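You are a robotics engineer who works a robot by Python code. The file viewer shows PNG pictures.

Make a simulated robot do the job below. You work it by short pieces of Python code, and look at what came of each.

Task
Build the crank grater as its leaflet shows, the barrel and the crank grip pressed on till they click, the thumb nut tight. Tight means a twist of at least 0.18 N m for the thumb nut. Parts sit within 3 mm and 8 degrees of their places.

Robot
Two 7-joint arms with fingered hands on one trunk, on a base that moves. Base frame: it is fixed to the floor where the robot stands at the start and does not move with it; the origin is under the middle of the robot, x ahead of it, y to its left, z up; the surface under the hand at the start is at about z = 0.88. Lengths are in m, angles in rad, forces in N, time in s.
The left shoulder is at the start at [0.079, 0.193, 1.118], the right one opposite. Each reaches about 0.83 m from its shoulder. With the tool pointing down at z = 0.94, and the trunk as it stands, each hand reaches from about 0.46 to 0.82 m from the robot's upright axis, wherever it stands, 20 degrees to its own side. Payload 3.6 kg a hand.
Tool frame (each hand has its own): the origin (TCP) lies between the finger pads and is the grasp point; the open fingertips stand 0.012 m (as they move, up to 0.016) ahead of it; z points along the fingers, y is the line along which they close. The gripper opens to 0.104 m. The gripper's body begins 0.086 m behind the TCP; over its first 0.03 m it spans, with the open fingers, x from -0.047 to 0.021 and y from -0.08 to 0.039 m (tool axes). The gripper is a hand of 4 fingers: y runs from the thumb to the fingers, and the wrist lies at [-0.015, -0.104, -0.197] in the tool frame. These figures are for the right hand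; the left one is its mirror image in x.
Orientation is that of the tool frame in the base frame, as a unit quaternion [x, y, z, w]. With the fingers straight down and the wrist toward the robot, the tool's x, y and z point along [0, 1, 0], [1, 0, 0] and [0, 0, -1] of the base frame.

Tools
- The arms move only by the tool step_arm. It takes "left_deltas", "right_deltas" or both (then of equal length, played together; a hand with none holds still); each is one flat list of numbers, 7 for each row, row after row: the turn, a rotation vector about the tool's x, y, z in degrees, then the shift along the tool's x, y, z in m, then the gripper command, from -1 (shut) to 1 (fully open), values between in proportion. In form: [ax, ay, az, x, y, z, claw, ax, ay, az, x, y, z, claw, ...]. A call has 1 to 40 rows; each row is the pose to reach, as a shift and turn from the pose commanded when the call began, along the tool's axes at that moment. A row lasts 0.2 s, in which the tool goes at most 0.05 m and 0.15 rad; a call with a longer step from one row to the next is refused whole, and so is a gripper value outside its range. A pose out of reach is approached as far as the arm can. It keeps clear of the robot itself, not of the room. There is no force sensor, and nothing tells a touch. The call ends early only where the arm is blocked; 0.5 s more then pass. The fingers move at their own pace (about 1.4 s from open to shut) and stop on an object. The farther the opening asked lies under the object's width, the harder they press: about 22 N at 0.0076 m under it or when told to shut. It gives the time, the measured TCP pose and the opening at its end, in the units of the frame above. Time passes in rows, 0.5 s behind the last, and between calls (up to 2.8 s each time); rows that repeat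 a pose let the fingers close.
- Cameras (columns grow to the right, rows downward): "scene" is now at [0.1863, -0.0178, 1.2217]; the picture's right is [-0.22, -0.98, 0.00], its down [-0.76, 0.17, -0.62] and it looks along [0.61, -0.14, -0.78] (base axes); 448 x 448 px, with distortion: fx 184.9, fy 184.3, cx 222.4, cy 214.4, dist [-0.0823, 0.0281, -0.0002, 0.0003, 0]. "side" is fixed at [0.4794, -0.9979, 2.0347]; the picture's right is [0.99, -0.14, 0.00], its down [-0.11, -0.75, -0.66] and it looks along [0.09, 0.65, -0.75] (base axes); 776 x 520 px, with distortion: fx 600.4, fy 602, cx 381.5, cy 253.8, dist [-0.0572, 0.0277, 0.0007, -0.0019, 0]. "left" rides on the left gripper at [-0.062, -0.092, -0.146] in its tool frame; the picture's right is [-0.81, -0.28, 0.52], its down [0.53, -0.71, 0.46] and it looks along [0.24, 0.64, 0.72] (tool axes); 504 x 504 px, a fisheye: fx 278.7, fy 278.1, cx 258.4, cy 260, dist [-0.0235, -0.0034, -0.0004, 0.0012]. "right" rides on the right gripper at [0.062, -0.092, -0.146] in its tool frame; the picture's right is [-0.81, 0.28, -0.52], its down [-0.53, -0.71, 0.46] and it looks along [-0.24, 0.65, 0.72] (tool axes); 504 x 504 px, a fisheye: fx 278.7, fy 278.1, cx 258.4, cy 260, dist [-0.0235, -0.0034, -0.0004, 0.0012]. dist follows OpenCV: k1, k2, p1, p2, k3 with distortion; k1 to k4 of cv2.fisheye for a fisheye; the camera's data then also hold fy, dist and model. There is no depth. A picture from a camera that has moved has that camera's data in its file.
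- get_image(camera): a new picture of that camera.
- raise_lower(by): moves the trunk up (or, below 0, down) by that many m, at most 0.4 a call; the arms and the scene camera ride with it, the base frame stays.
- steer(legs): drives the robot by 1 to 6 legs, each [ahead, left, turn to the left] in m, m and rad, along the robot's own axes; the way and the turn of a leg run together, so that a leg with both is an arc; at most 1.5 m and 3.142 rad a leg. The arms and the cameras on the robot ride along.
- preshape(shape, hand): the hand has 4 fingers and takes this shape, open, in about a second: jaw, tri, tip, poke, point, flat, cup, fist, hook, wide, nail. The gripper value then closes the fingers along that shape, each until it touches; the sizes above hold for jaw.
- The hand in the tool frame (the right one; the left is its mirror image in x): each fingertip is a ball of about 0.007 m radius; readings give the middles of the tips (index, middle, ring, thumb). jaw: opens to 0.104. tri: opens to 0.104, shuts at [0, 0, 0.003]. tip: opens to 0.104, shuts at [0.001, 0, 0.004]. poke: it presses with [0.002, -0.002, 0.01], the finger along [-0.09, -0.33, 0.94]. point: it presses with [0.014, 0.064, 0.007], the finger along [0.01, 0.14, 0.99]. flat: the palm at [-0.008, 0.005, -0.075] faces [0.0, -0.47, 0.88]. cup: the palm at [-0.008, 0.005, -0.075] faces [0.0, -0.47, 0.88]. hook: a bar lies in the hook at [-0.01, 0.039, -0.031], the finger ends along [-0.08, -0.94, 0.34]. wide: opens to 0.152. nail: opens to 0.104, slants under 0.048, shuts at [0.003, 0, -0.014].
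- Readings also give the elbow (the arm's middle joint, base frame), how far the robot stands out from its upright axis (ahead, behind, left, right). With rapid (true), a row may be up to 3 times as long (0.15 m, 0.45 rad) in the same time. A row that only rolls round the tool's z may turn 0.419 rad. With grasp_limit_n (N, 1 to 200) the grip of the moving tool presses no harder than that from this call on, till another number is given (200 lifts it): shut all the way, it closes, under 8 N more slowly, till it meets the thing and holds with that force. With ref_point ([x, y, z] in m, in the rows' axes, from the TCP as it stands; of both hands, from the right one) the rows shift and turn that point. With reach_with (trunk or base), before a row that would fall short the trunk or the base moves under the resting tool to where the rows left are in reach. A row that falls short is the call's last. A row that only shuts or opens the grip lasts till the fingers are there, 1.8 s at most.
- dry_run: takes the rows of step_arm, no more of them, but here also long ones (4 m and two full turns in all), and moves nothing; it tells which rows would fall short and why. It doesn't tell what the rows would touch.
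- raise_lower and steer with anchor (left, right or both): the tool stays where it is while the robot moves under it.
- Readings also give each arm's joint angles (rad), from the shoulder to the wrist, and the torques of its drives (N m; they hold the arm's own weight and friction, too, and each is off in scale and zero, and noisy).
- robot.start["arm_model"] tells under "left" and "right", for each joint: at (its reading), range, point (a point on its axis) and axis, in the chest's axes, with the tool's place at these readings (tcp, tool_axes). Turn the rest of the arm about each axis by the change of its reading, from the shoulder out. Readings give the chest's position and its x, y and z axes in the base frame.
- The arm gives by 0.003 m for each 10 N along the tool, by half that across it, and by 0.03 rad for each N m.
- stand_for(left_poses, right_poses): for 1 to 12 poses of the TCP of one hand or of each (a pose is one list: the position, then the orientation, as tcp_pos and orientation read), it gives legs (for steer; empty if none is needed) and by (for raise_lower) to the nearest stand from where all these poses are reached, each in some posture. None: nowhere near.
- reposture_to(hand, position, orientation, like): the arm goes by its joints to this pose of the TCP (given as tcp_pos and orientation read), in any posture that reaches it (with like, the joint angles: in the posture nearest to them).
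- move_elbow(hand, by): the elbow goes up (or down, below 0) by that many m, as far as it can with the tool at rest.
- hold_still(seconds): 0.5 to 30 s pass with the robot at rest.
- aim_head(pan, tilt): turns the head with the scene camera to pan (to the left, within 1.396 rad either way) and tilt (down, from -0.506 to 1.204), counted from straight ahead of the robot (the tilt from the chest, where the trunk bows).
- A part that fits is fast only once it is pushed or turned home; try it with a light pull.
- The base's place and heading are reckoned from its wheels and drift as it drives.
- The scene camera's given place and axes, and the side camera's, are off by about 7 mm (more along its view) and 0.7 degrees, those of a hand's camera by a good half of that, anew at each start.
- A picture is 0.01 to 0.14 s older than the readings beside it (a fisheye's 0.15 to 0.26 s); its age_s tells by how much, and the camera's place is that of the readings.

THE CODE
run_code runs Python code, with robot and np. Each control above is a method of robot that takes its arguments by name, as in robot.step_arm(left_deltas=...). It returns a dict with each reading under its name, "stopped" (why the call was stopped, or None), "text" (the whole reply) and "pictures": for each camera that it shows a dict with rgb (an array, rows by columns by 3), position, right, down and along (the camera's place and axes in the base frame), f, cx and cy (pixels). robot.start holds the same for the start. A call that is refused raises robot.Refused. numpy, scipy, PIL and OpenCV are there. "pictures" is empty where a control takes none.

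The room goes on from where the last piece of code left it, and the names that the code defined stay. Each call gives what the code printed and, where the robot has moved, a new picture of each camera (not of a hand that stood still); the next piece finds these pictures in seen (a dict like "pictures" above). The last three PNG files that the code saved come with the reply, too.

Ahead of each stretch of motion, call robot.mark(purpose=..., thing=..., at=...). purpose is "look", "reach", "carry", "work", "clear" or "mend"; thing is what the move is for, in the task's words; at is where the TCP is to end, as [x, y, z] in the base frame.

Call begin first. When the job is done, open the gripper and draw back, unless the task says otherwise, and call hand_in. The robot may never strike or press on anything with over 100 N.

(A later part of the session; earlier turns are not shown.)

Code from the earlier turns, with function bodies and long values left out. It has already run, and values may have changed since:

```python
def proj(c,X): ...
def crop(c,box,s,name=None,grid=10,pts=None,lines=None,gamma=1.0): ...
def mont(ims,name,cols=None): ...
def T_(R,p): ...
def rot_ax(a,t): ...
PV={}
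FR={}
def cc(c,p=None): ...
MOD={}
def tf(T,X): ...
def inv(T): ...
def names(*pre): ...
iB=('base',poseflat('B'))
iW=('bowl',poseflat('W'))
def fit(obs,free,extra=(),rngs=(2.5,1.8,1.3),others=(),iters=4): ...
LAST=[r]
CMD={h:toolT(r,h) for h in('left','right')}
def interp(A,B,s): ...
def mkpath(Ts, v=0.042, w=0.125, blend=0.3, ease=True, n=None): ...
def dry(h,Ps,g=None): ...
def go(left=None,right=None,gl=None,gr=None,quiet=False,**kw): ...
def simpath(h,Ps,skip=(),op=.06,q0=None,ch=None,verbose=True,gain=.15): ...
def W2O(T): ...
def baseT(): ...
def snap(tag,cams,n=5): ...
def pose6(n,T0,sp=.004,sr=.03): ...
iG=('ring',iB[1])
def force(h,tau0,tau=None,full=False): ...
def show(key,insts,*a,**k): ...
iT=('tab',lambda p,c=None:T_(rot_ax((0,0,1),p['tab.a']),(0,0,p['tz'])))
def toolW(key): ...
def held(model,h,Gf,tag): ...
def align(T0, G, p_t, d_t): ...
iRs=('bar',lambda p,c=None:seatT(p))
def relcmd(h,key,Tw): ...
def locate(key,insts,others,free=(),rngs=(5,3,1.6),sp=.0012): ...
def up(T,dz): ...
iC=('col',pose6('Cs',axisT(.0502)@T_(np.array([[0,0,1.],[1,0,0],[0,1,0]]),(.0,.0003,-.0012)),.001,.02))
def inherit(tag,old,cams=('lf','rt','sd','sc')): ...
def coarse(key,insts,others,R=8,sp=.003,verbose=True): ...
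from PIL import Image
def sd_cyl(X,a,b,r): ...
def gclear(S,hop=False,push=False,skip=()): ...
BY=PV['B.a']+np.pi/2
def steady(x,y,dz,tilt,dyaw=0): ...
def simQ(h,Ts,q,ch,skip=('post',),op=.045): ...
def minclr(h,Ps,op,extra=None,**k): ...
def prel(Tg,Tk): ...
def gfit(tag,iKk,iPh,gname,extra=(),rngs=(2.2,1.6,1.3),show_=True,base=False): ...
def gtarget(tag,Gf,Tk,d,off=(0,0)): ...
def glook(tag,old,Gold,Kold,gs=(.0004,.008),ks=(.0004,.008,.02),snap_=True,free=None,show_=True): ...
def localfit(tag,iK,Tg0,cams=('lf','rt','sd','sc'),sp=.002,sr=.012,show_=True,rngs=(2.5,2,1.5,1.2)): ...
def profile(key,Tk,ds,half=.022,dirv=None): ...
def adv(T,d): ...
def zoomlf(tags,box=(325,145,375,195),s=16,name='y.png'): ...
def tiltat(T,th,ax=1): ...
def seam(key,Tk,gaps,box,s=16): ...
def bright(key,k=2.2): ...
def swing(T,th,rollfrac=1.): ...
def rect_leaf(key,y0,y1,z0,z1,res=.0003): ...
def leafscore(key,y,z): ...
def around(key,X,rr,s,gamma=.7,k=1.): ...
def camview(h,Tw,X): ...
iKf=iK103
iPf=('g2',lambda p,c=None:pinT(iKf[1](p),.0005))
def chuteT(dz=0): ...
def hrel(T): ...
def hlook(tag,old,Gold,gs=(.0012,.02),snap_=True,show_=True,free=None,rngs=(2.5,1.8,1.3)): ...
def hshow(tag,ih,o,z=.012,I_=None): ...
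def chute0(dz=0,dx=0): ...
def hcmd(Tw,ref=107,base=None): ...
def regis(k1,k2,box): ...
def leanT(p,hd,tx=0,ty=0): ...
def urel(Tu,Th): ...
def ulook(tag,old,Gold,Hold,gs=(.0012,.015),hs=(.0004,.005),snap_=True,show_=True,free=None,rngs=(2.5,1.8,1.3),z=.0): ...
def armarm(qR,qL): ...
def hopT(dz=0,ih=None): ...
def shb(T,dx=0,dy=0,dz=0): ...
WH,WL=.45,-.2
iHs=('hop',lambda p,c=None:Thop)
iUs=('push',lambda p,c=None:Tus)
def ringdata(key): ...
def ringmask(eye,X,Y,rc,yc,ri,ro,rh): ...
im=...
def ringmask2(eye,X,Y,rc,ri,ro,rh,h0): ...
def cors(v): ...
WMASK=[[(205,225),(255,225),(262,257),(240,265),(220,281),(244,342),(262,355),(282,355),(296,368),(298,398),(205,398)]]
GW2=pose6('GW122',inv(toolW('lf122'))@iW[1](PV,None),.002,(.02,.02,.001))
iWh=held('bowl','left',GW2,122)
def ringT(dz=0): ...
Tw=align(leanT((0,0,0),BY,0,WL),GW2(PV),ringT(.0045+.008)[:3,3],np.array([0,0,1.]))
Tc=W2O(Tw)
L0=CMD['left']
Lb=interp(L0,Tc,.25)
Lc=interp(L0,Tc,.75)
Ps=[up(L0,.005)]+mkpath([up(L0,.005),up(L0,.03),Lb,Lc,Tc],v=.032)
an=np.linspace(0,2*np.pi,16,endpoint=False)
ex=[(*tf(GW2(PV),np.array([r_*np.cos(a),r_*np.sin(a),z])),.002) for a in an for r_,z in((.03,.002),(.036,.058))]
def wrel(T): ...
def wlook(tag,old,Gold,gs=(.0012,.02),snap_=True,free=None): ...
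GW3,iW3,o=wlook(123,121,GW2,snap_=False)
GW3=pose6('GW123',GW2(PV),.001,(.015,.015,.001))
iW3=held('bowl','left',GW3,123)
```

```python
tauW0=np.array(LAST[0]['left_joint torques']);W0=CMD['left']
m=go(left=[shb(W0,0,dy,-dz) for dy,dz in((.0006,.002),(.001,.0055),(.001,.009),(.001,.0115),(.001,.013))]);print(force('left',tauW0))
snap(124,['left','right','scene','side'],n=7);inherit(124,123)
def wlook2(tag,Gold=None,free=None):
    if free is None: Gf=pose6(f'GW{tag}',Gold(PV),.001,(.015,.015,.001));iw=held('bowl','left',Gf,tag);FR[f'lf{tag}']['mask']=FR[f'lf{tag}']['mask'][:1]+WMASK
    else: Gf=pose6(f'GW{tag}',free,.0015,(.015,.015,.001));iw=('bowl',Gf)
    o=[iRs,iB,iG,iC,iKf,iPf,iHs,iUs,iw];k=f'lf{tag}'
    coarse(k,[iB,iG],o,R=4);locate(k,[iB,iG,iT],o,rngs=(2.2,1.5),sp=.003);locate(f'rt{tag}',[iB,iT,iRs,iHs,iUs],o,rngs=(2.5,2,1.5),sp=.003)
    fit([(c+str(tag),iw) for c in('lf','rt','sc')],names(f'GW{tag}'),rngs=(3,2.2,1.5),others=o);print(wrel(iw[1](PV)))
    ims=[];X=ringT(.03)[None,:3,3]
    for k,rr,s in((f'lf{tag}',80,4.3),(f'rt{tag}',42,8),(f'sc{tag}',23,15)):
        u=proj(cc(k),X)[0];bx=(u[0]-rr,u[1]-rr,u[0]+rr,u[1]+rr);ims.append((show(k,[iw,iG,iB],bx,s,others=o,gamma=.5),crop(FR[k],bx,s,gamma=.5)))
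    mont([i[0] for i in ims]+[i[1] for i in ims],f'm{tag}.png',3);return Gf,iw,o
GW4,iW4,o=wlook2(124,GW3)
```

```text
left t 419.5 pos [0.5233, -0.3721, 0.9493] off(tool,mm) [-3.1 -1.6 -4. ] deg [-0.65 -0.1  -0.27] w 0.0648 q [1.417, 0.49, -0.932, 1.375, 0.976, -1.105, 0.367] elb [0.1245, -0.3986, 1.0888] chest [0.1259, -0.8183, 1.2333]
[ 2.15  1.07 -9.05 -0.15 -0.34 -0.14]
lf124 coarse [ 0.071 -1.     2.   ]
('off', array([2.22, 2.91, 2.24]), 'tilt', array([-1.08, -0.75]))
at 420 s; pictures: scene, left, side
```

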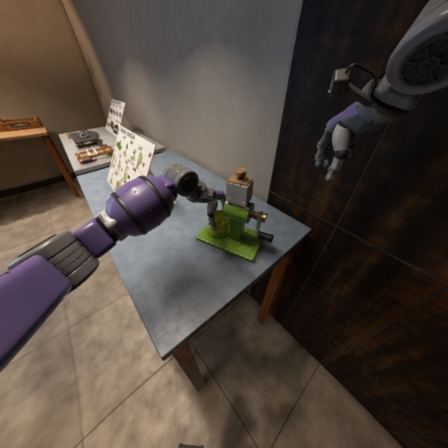

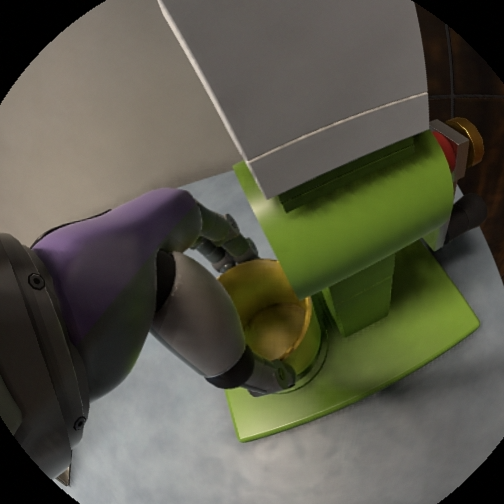

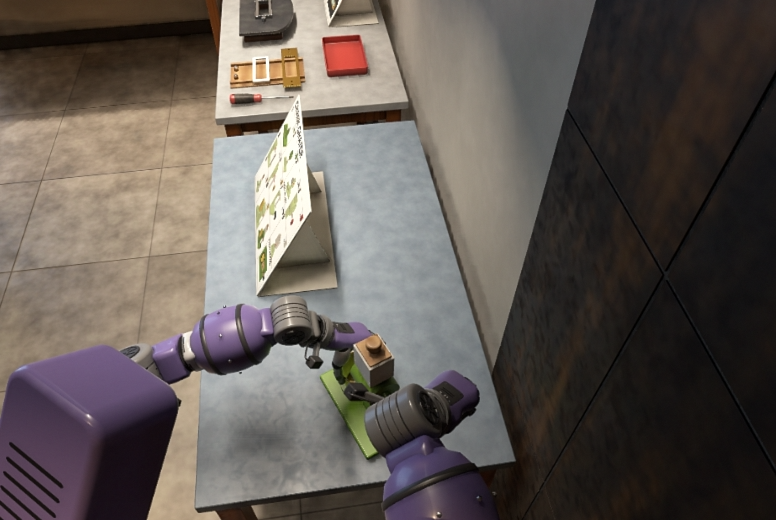

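View /workdir/runs/start0/m124.png

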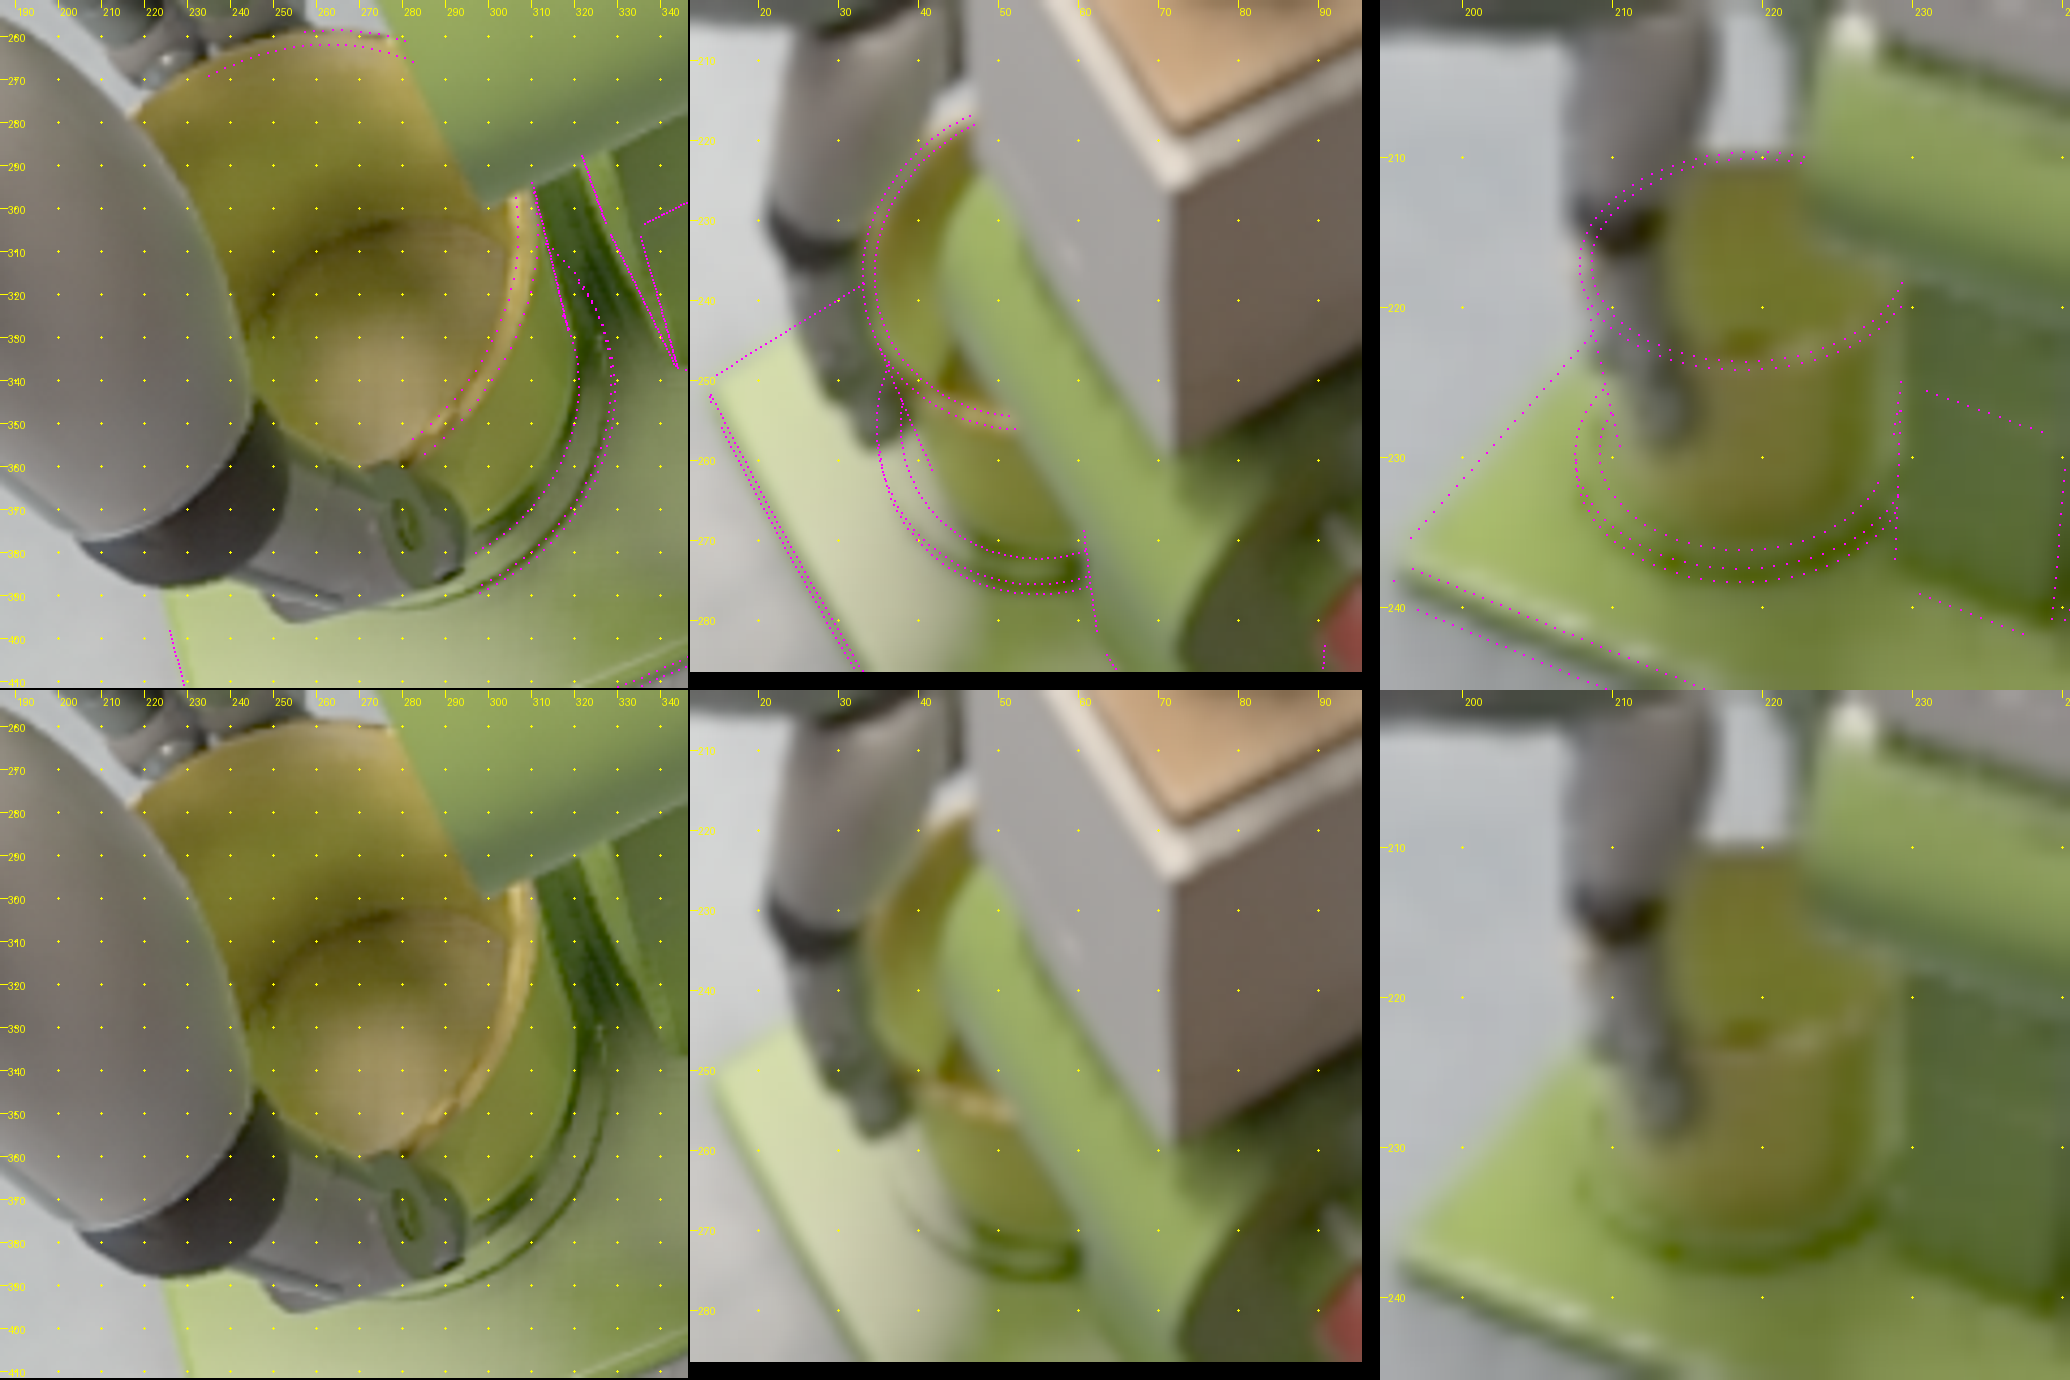

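```python
robot.mark(purpose='mend',thing='bowl',at=[.528,-.376,.945])
W1=CMD['left']
m=go(left=[shb(W1,*d) for d in((-.0003,-.0003,.003),(-.0012,-.0013,.0048),(-.0022,-.0025,.0048),(-.0022,-.0025,.003),(-.0022,-.0025,.0008),(-.0022,-.0025,-.0005))]);print(force('left',tauW0))
snap(125,['left','right','scene','side'],n=7);inherit(125,124)
GW5,iW5,o=wlook2(125,GW4);print(((inv(baseT())@toolW('lf125'))[:3,3]*1e3).round(1),((inv(baseT())@toolW('lf124'))[:3,3]*1e3).round(1),GW5(PV)[:3,3],GW4(PV)[:3,3])
```

```text
left t 420.9 pos [0.5227, -0.3686, 0.9468] off(tool,mm) [-1.4  1.5 -2.2] deg [-0.65 -0.11 -0.2 ] w 0.0645 q [1.412, 0.497, -0.929, 1.375, 0.979, -1.103, 0.361] elb [0.1206, -0.3984, 1.0882] chest [0.1263, -0.8181, 1.2333]
[-0.38  0.68 -7.56 -0.25 -0.39 -0.29]
lf125 coarse [ 0.072 -0.25  -1.   ]
('off', array([0.35, 1.58, 1.46]), 'tilt', array([-1.08, -0.16]))
[-68.6   3.   66.8] [-66.3   4.7  67.6] [ 0.0076 -0.0022  0.0479] [ 0.008  -0.0027  0.0479]
at 421 s; pictures: scene, side
```

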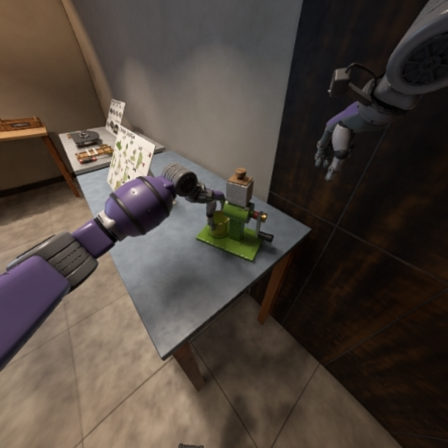

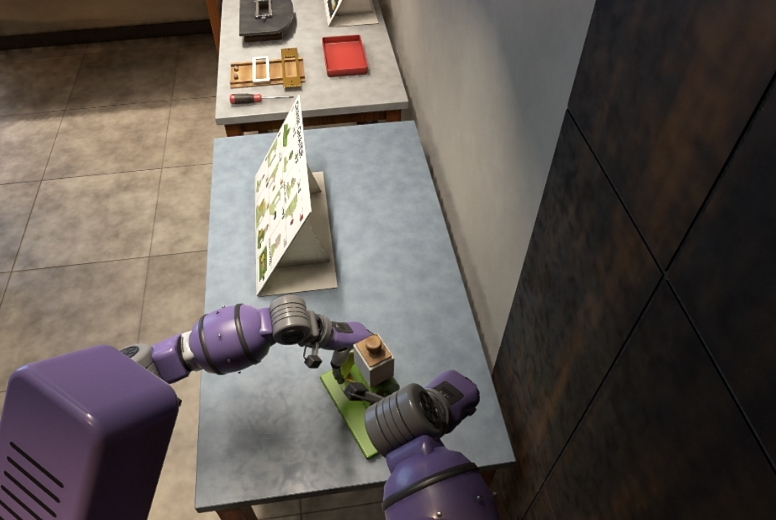

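View /workdir/runs/start0/m125.png

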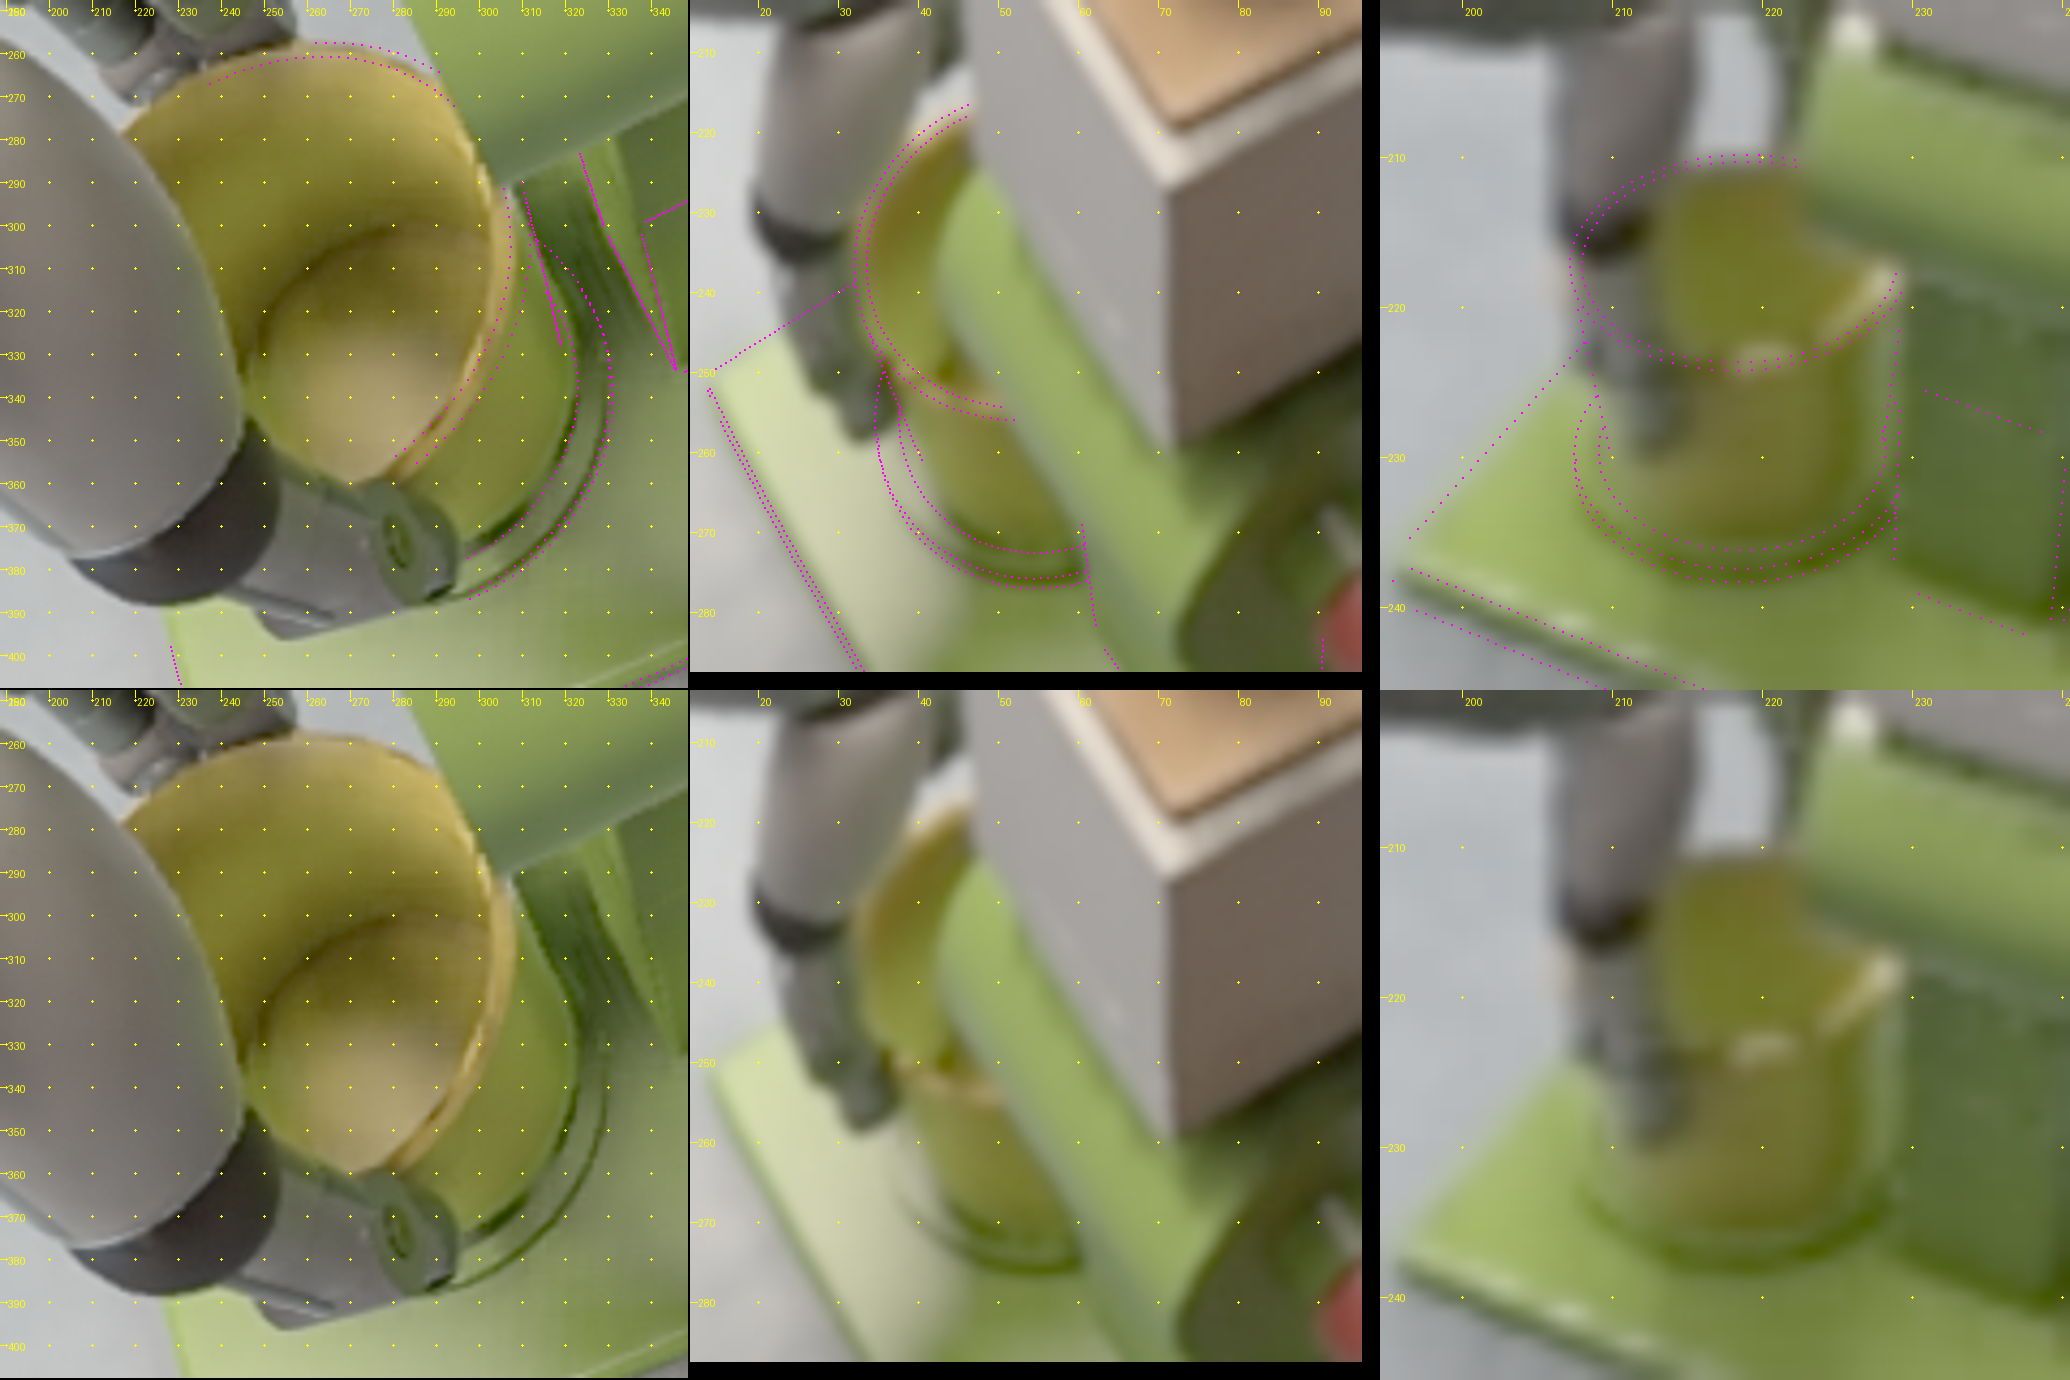

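```python
MOD['bowl2']=lambda p:MOD['bowl'](p)
def wfit(tag,T0,n='WF'):
    iw=('bowl',pose6(f'{n}{tag}',T0,.003,(.06,.06,.001)));o=[iRs,iB,iG,iHs,iUs,iw]
    fit([(c+str(tag),iw) for c in('lf','rt','sc')],names(f'{n}{tag}'),rngs=(2.5,2,1.5,1.2),others=o);print(wrel(iw[1](PV)));return iw,o
for tl,dx in((-4,.002),(-2.5,.001),(-5,.003)):
    iw,o=wfit(125,ringT(.002)@T_(rot_ax((0,1,0),np.radians(tl)),(dx,.0015,0)))
mont([show('lf125',[iw,iG,iB],(215,245,350,400),6,others=o,gamma=.5),crop(bright('lf125',2.5),(270,270,350,400),7,gamma=.7),show('rt125',[iw,iG],(20,205,75,285),11,others=o,gamma=.5)],'m125.png',3)
```

```text
('off', array([3.45, 2.51, 1.88]), 'tilt', array([-5.87, -1.92]))
('off', array([3.41, 2.36, 1.91]), 'tilt', array([-5.8 , -1.79]))
('off', array([3.47, 2.53, 1.88]), 'tilt', array([-5.89, -1.94]))
at 421 s; pictures: none, as the robot has not moved
```

View /workdir/runs/start0/m125.png

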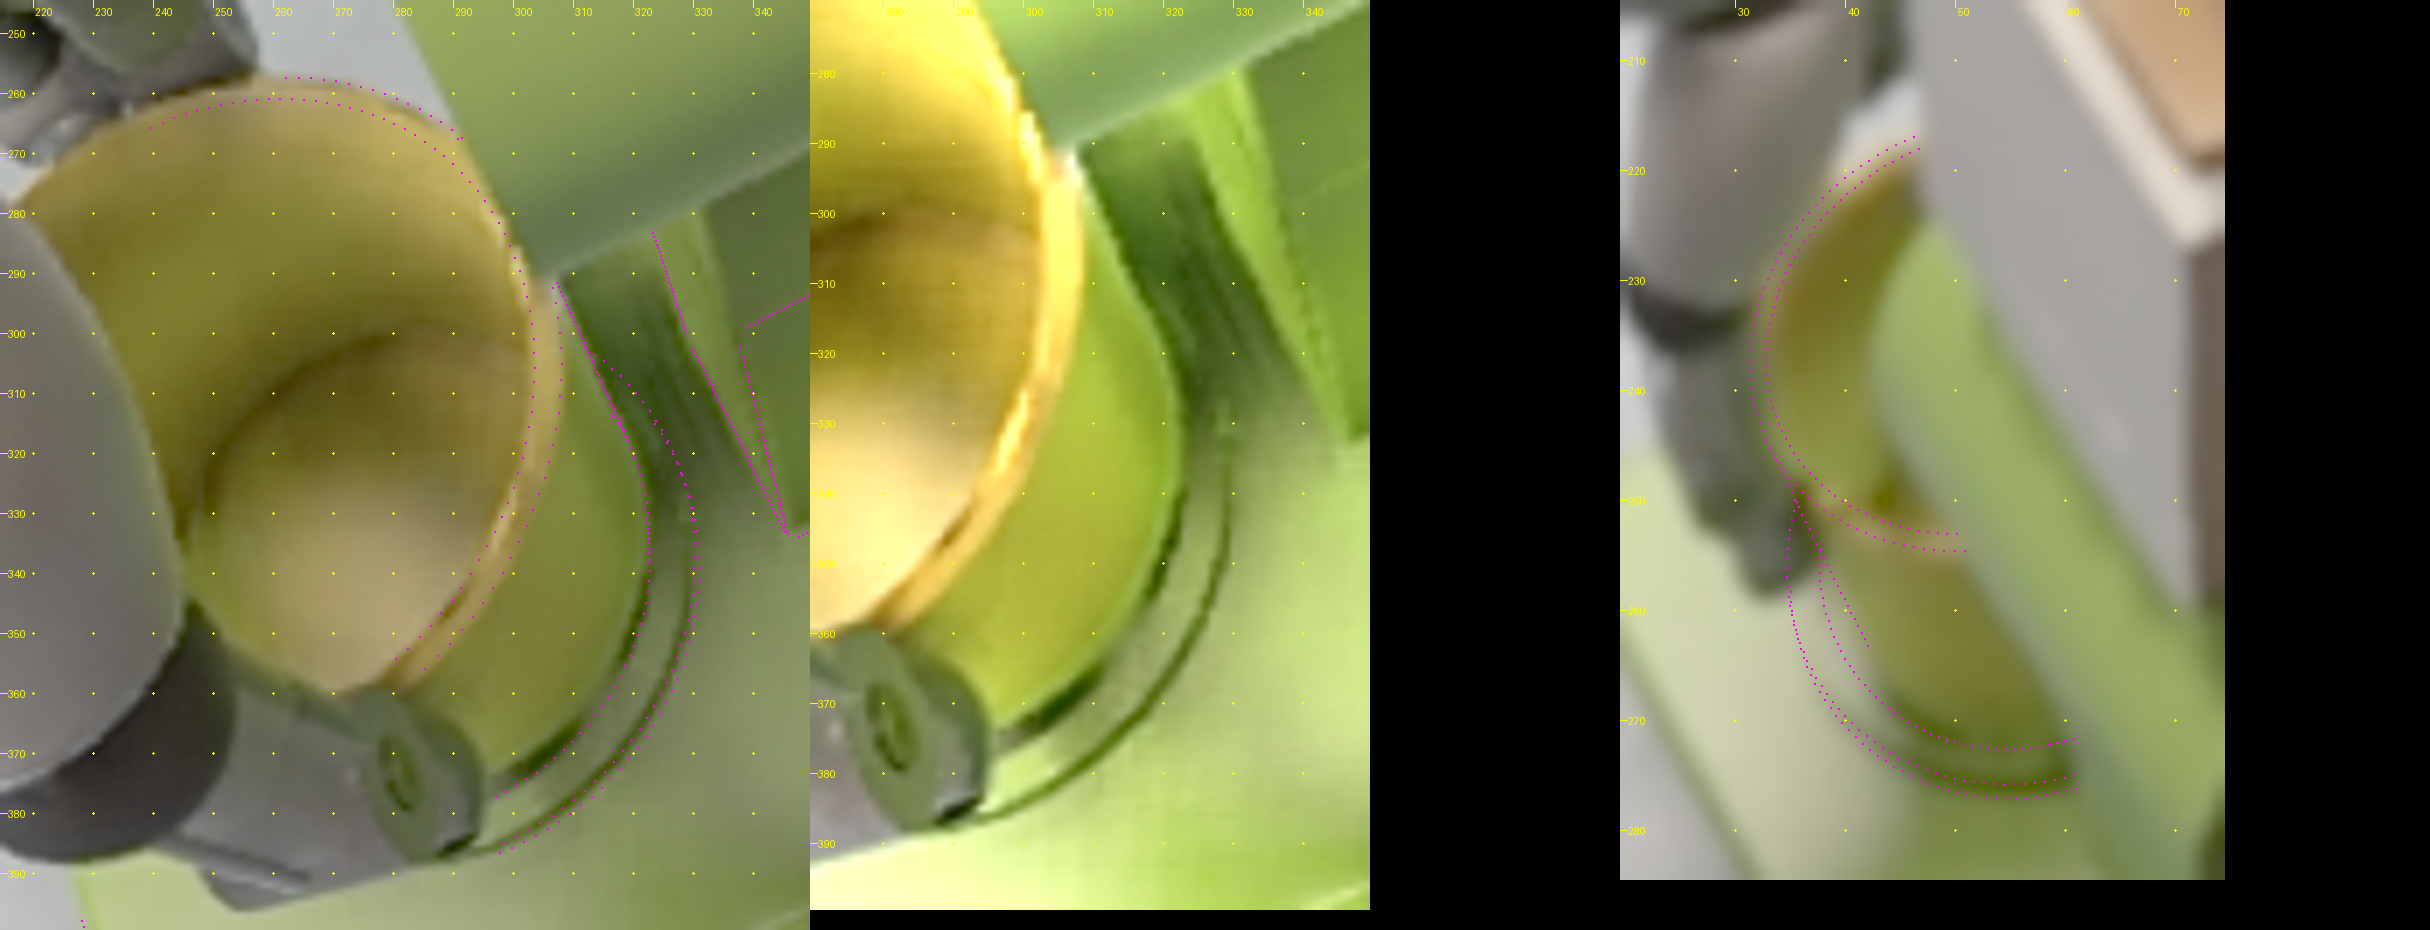

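```python
W2=CMD['left']
m=go(left=[shb(W2,0,0,d) for d in(.004,.009,.011)]);print(force('left',tauW0))
snap(126,['left','right','scene','side'],n=7);inherit(126,125)
FR['lf126']['mask']=FR['lf126']['mask'][:1]+WMASK
def wloc(tag):
    o=[iRs,iB,iG,iC,iKf,iPf,iHs,iUs,iw];k=f'lf{tag}';coarse(k,[iB,iG],o,R=4);locate(k,[iB,iG,iT],o,rngs=(2.2,1.5),sp=.003);locate(f'rt{tag}',[iB,iT,iRs,iHs,iUs],o,rngs=(2.5,2,1.5),sp=.003);print('tool',((inv(baseT())@toolW(k))[:3,3]*1e3).round(1))
Gt=inv(toolW('lf125'))@iw[1](PV);wloc(126)
for s_ in(0,.5,1): iw,o=wfit(126,toolW('lf126')@interp(GW3(PV),Gt,s_),n=f'WF{int(s_*2)}_')
mont([show('lf126',[iw,iG,iB],(215,245,350,400),6,others=o,gamma=.5),crop(bright('lf126',2.5),(270,270,350,400),7,gamma=.7),show('rt126',[iw,iG],(20,205,75,285),11,others=o,gamma=.5)],'m126.png',3)
```

```text
left t 422.0 pos [0.5221, -0.3717, 0.9543] off(tool,mm) [-3.5 -0.1  1.7] deg [-0.33 -0.05 -0.23] w 0.0648 q [1.426, 0.496, -0.925, 1.382, 0.984, -1.126, 0.367] elb [0.1216, -0.4009, 1.0945] chest [0.1292, -0.8191, 1.2341]
[-0.15  0.84 -0.3  -0.14 -0.11 -0.16]
lf126 coarse [ 0.071 -0.25   2.   ]
tool [-67.9   3.4  74.1]
('off', array([2.45, 2.12, 9.01]), 'tilt', array([-3.65, -1.22]))
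('off', array([2.57, 2.23, 9.03]), 'tilt', array([-3.81, -1.39]))
('off', array([2.66, 2.31, 9.02]), 'tilt', array([-3.94, -1.48]))
at 422 s; pictures: scene, left, side
```

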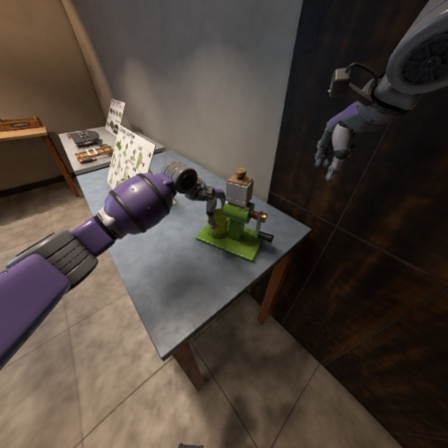

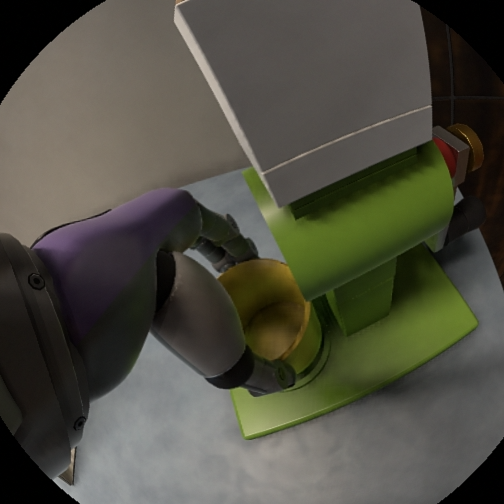

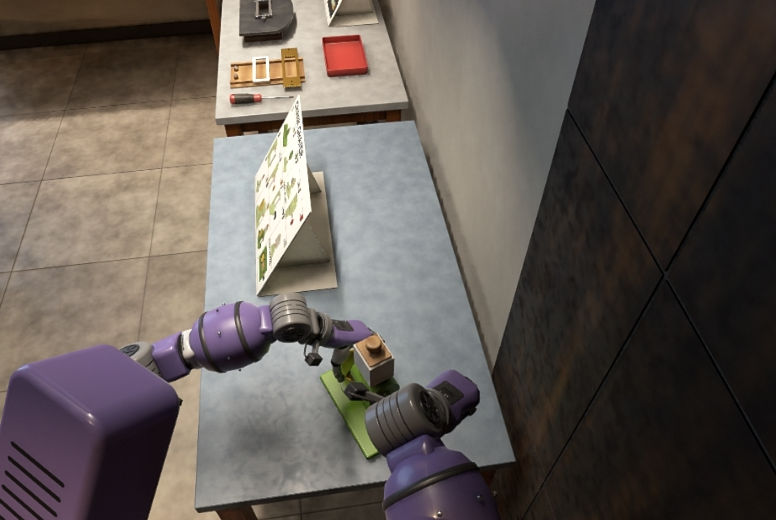

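View /workdir/runs/start0/m126.png

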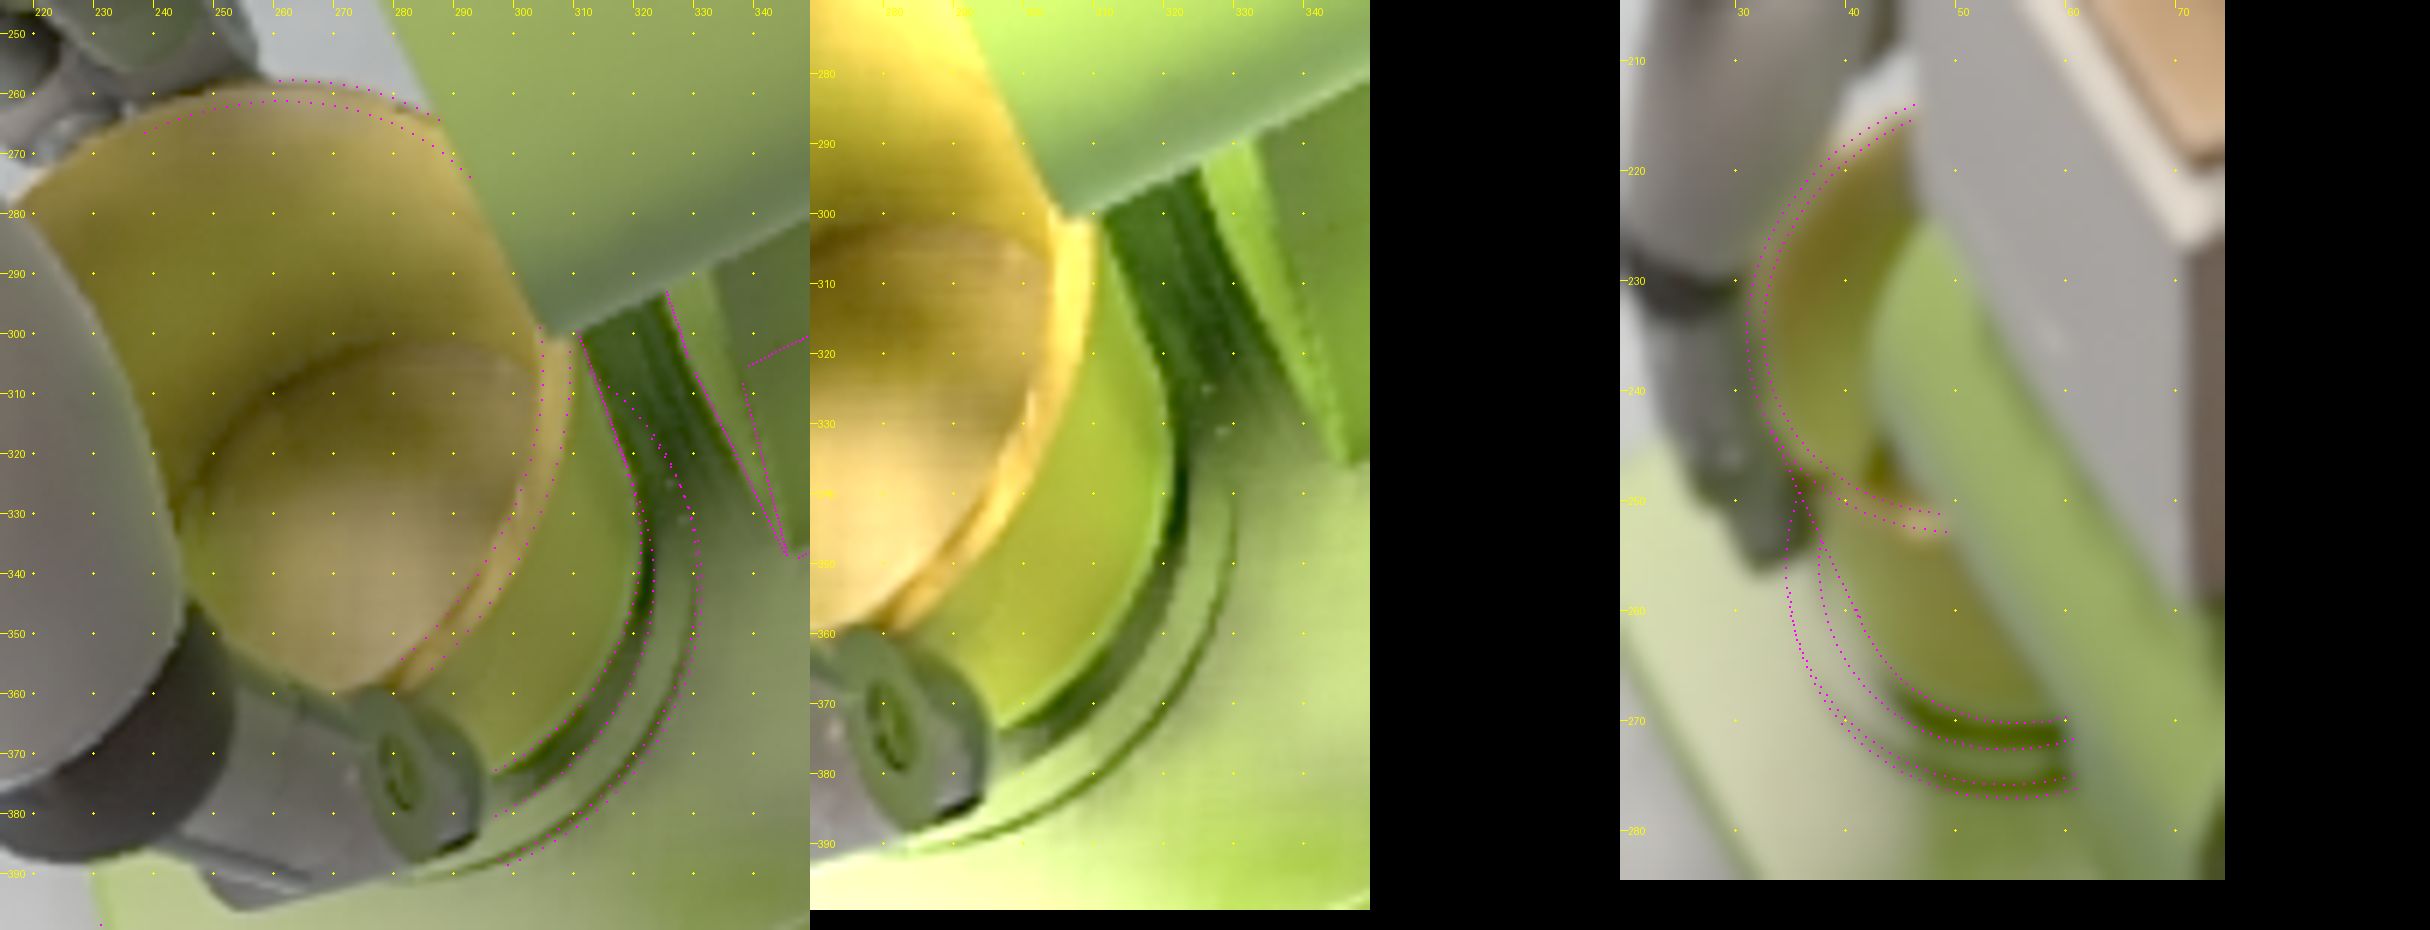

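```python
Tw=toolW('lf126');G=inv(Tw)@iw[1](PV);print(wrel(iw[1](PV)));print((G[:3,3]*1e3).round(1),G[:3,2].round(3))
Tt=align(Tw,G,shb(ringT(.0065),-.0003,-.0003,0)[:3,3],[0,0,1]);C1=relcmd('left','lf126',Tt)
print((inv(baseT())@Tw)[:3,3]*1e3,(inv(baseT())@Tt)[:3,3]*1e3)
Ps=mkpath([CMD['left'],C1],v=.004,w=.03,ease=False);print(len(Ps));print(minclr('left',Ps,.065,None,hop=True,push=True));print(dry(left=Ps) if 'dry' in globals() else '')
im=robot.get_image('left')
Image.fromarray(im['pictures']['left']['rgb']).resize((1008,1008)).save('cur.png')
```

```text
('off', array([2.66, 2.31, 9.02]), 'tilt', array([-3.94, -1.48]))
[ 6.  -1.6 47.9] [-0.116 -0.016 -0.993]
[-67.8522   3.4213  74.0588] [-67.4983   2.073   71.578 ]
3
[(0.019, 'barrel', 7, 2), (0.02, 'barrel', 7, 1), (0.022, 'barrel', 7, 0)]
Traceback (most recent call last):
  File "code265", line 4, in <module>
    Ps=mkpath([CMD['left'],C1],v=.004,w=.03,ease=False);print(len(Ps));print(minclr('left',Ps,.065,None,hop=True,push=True));print(dry(left=Ps) if 'dry' in globals() else '')
                                                                                                                                   ~~~^^^^^^^^^
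TypeError: dry() got an unexpected keyword argument 'left'
at 422 s; pictures: none, as the robot has not moved
```

```python
robot.mark(purpose='mend',thing='bowl',at=[float(x) for x in C1[:3,3].round(4)])
m=go(left=Ps)
snap(127,['left','right','scene','side'],n=7);inherit(127,126);FR['lf127']['mask']=FR['lf127']['mask'][:1]+WMASK
wloc(127);iw,o=wfit(127,toolW('lf127')@G)
print(force('left',tauW0))
def wshow(tag,iw,o):
    ims=[];X=ringT(.03)[None,:3,3]
    for k,rr,s in((f'lf{tag}',80,4.3),(f'rt{tag}',42,8),(f'sc{tag}',23,15)):
        u=proj(cc(k),X)[0];bx=(u[0]-rr,u[1]-rr,u[0]+rr,u[1]+rr);ims.append((show(k,[iw,iG,iB],bx,s,others=o,gamma=.5),crop(FR[k],bx,s,gamma=.5)))
    mont([i[0] for i in ims]+[i[1] for i in ims],f'm{tag}.png',3)
wshow(127,iw,o)
```

```text
left t 423.0 pos [0.5211, -0.3712, 0.9537] off(tool,mm) [-2.6  0.5 -0.5] deg [-0.08  0.01  0.16] w 0.0648 q [1.45, 0.48, -0.96, 1.388, 0.935, -1.173, 0.384] elb [0.1313, -0.398, 1.0941] chest [0.1292, -0.8192, 1.2341]
lf127 coarse [ 0.069  0.5   -1.   ]
tool [-67.3   1.4  71.8]
('off', array([-0.16, -1.37,  7.64]), 'tilt', array([-0.18,  0.18]))
[ 0.87  0.48 -1.21 -0.05  0.14 -0.06]
at 423 s; pictures: scene, left, side
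```

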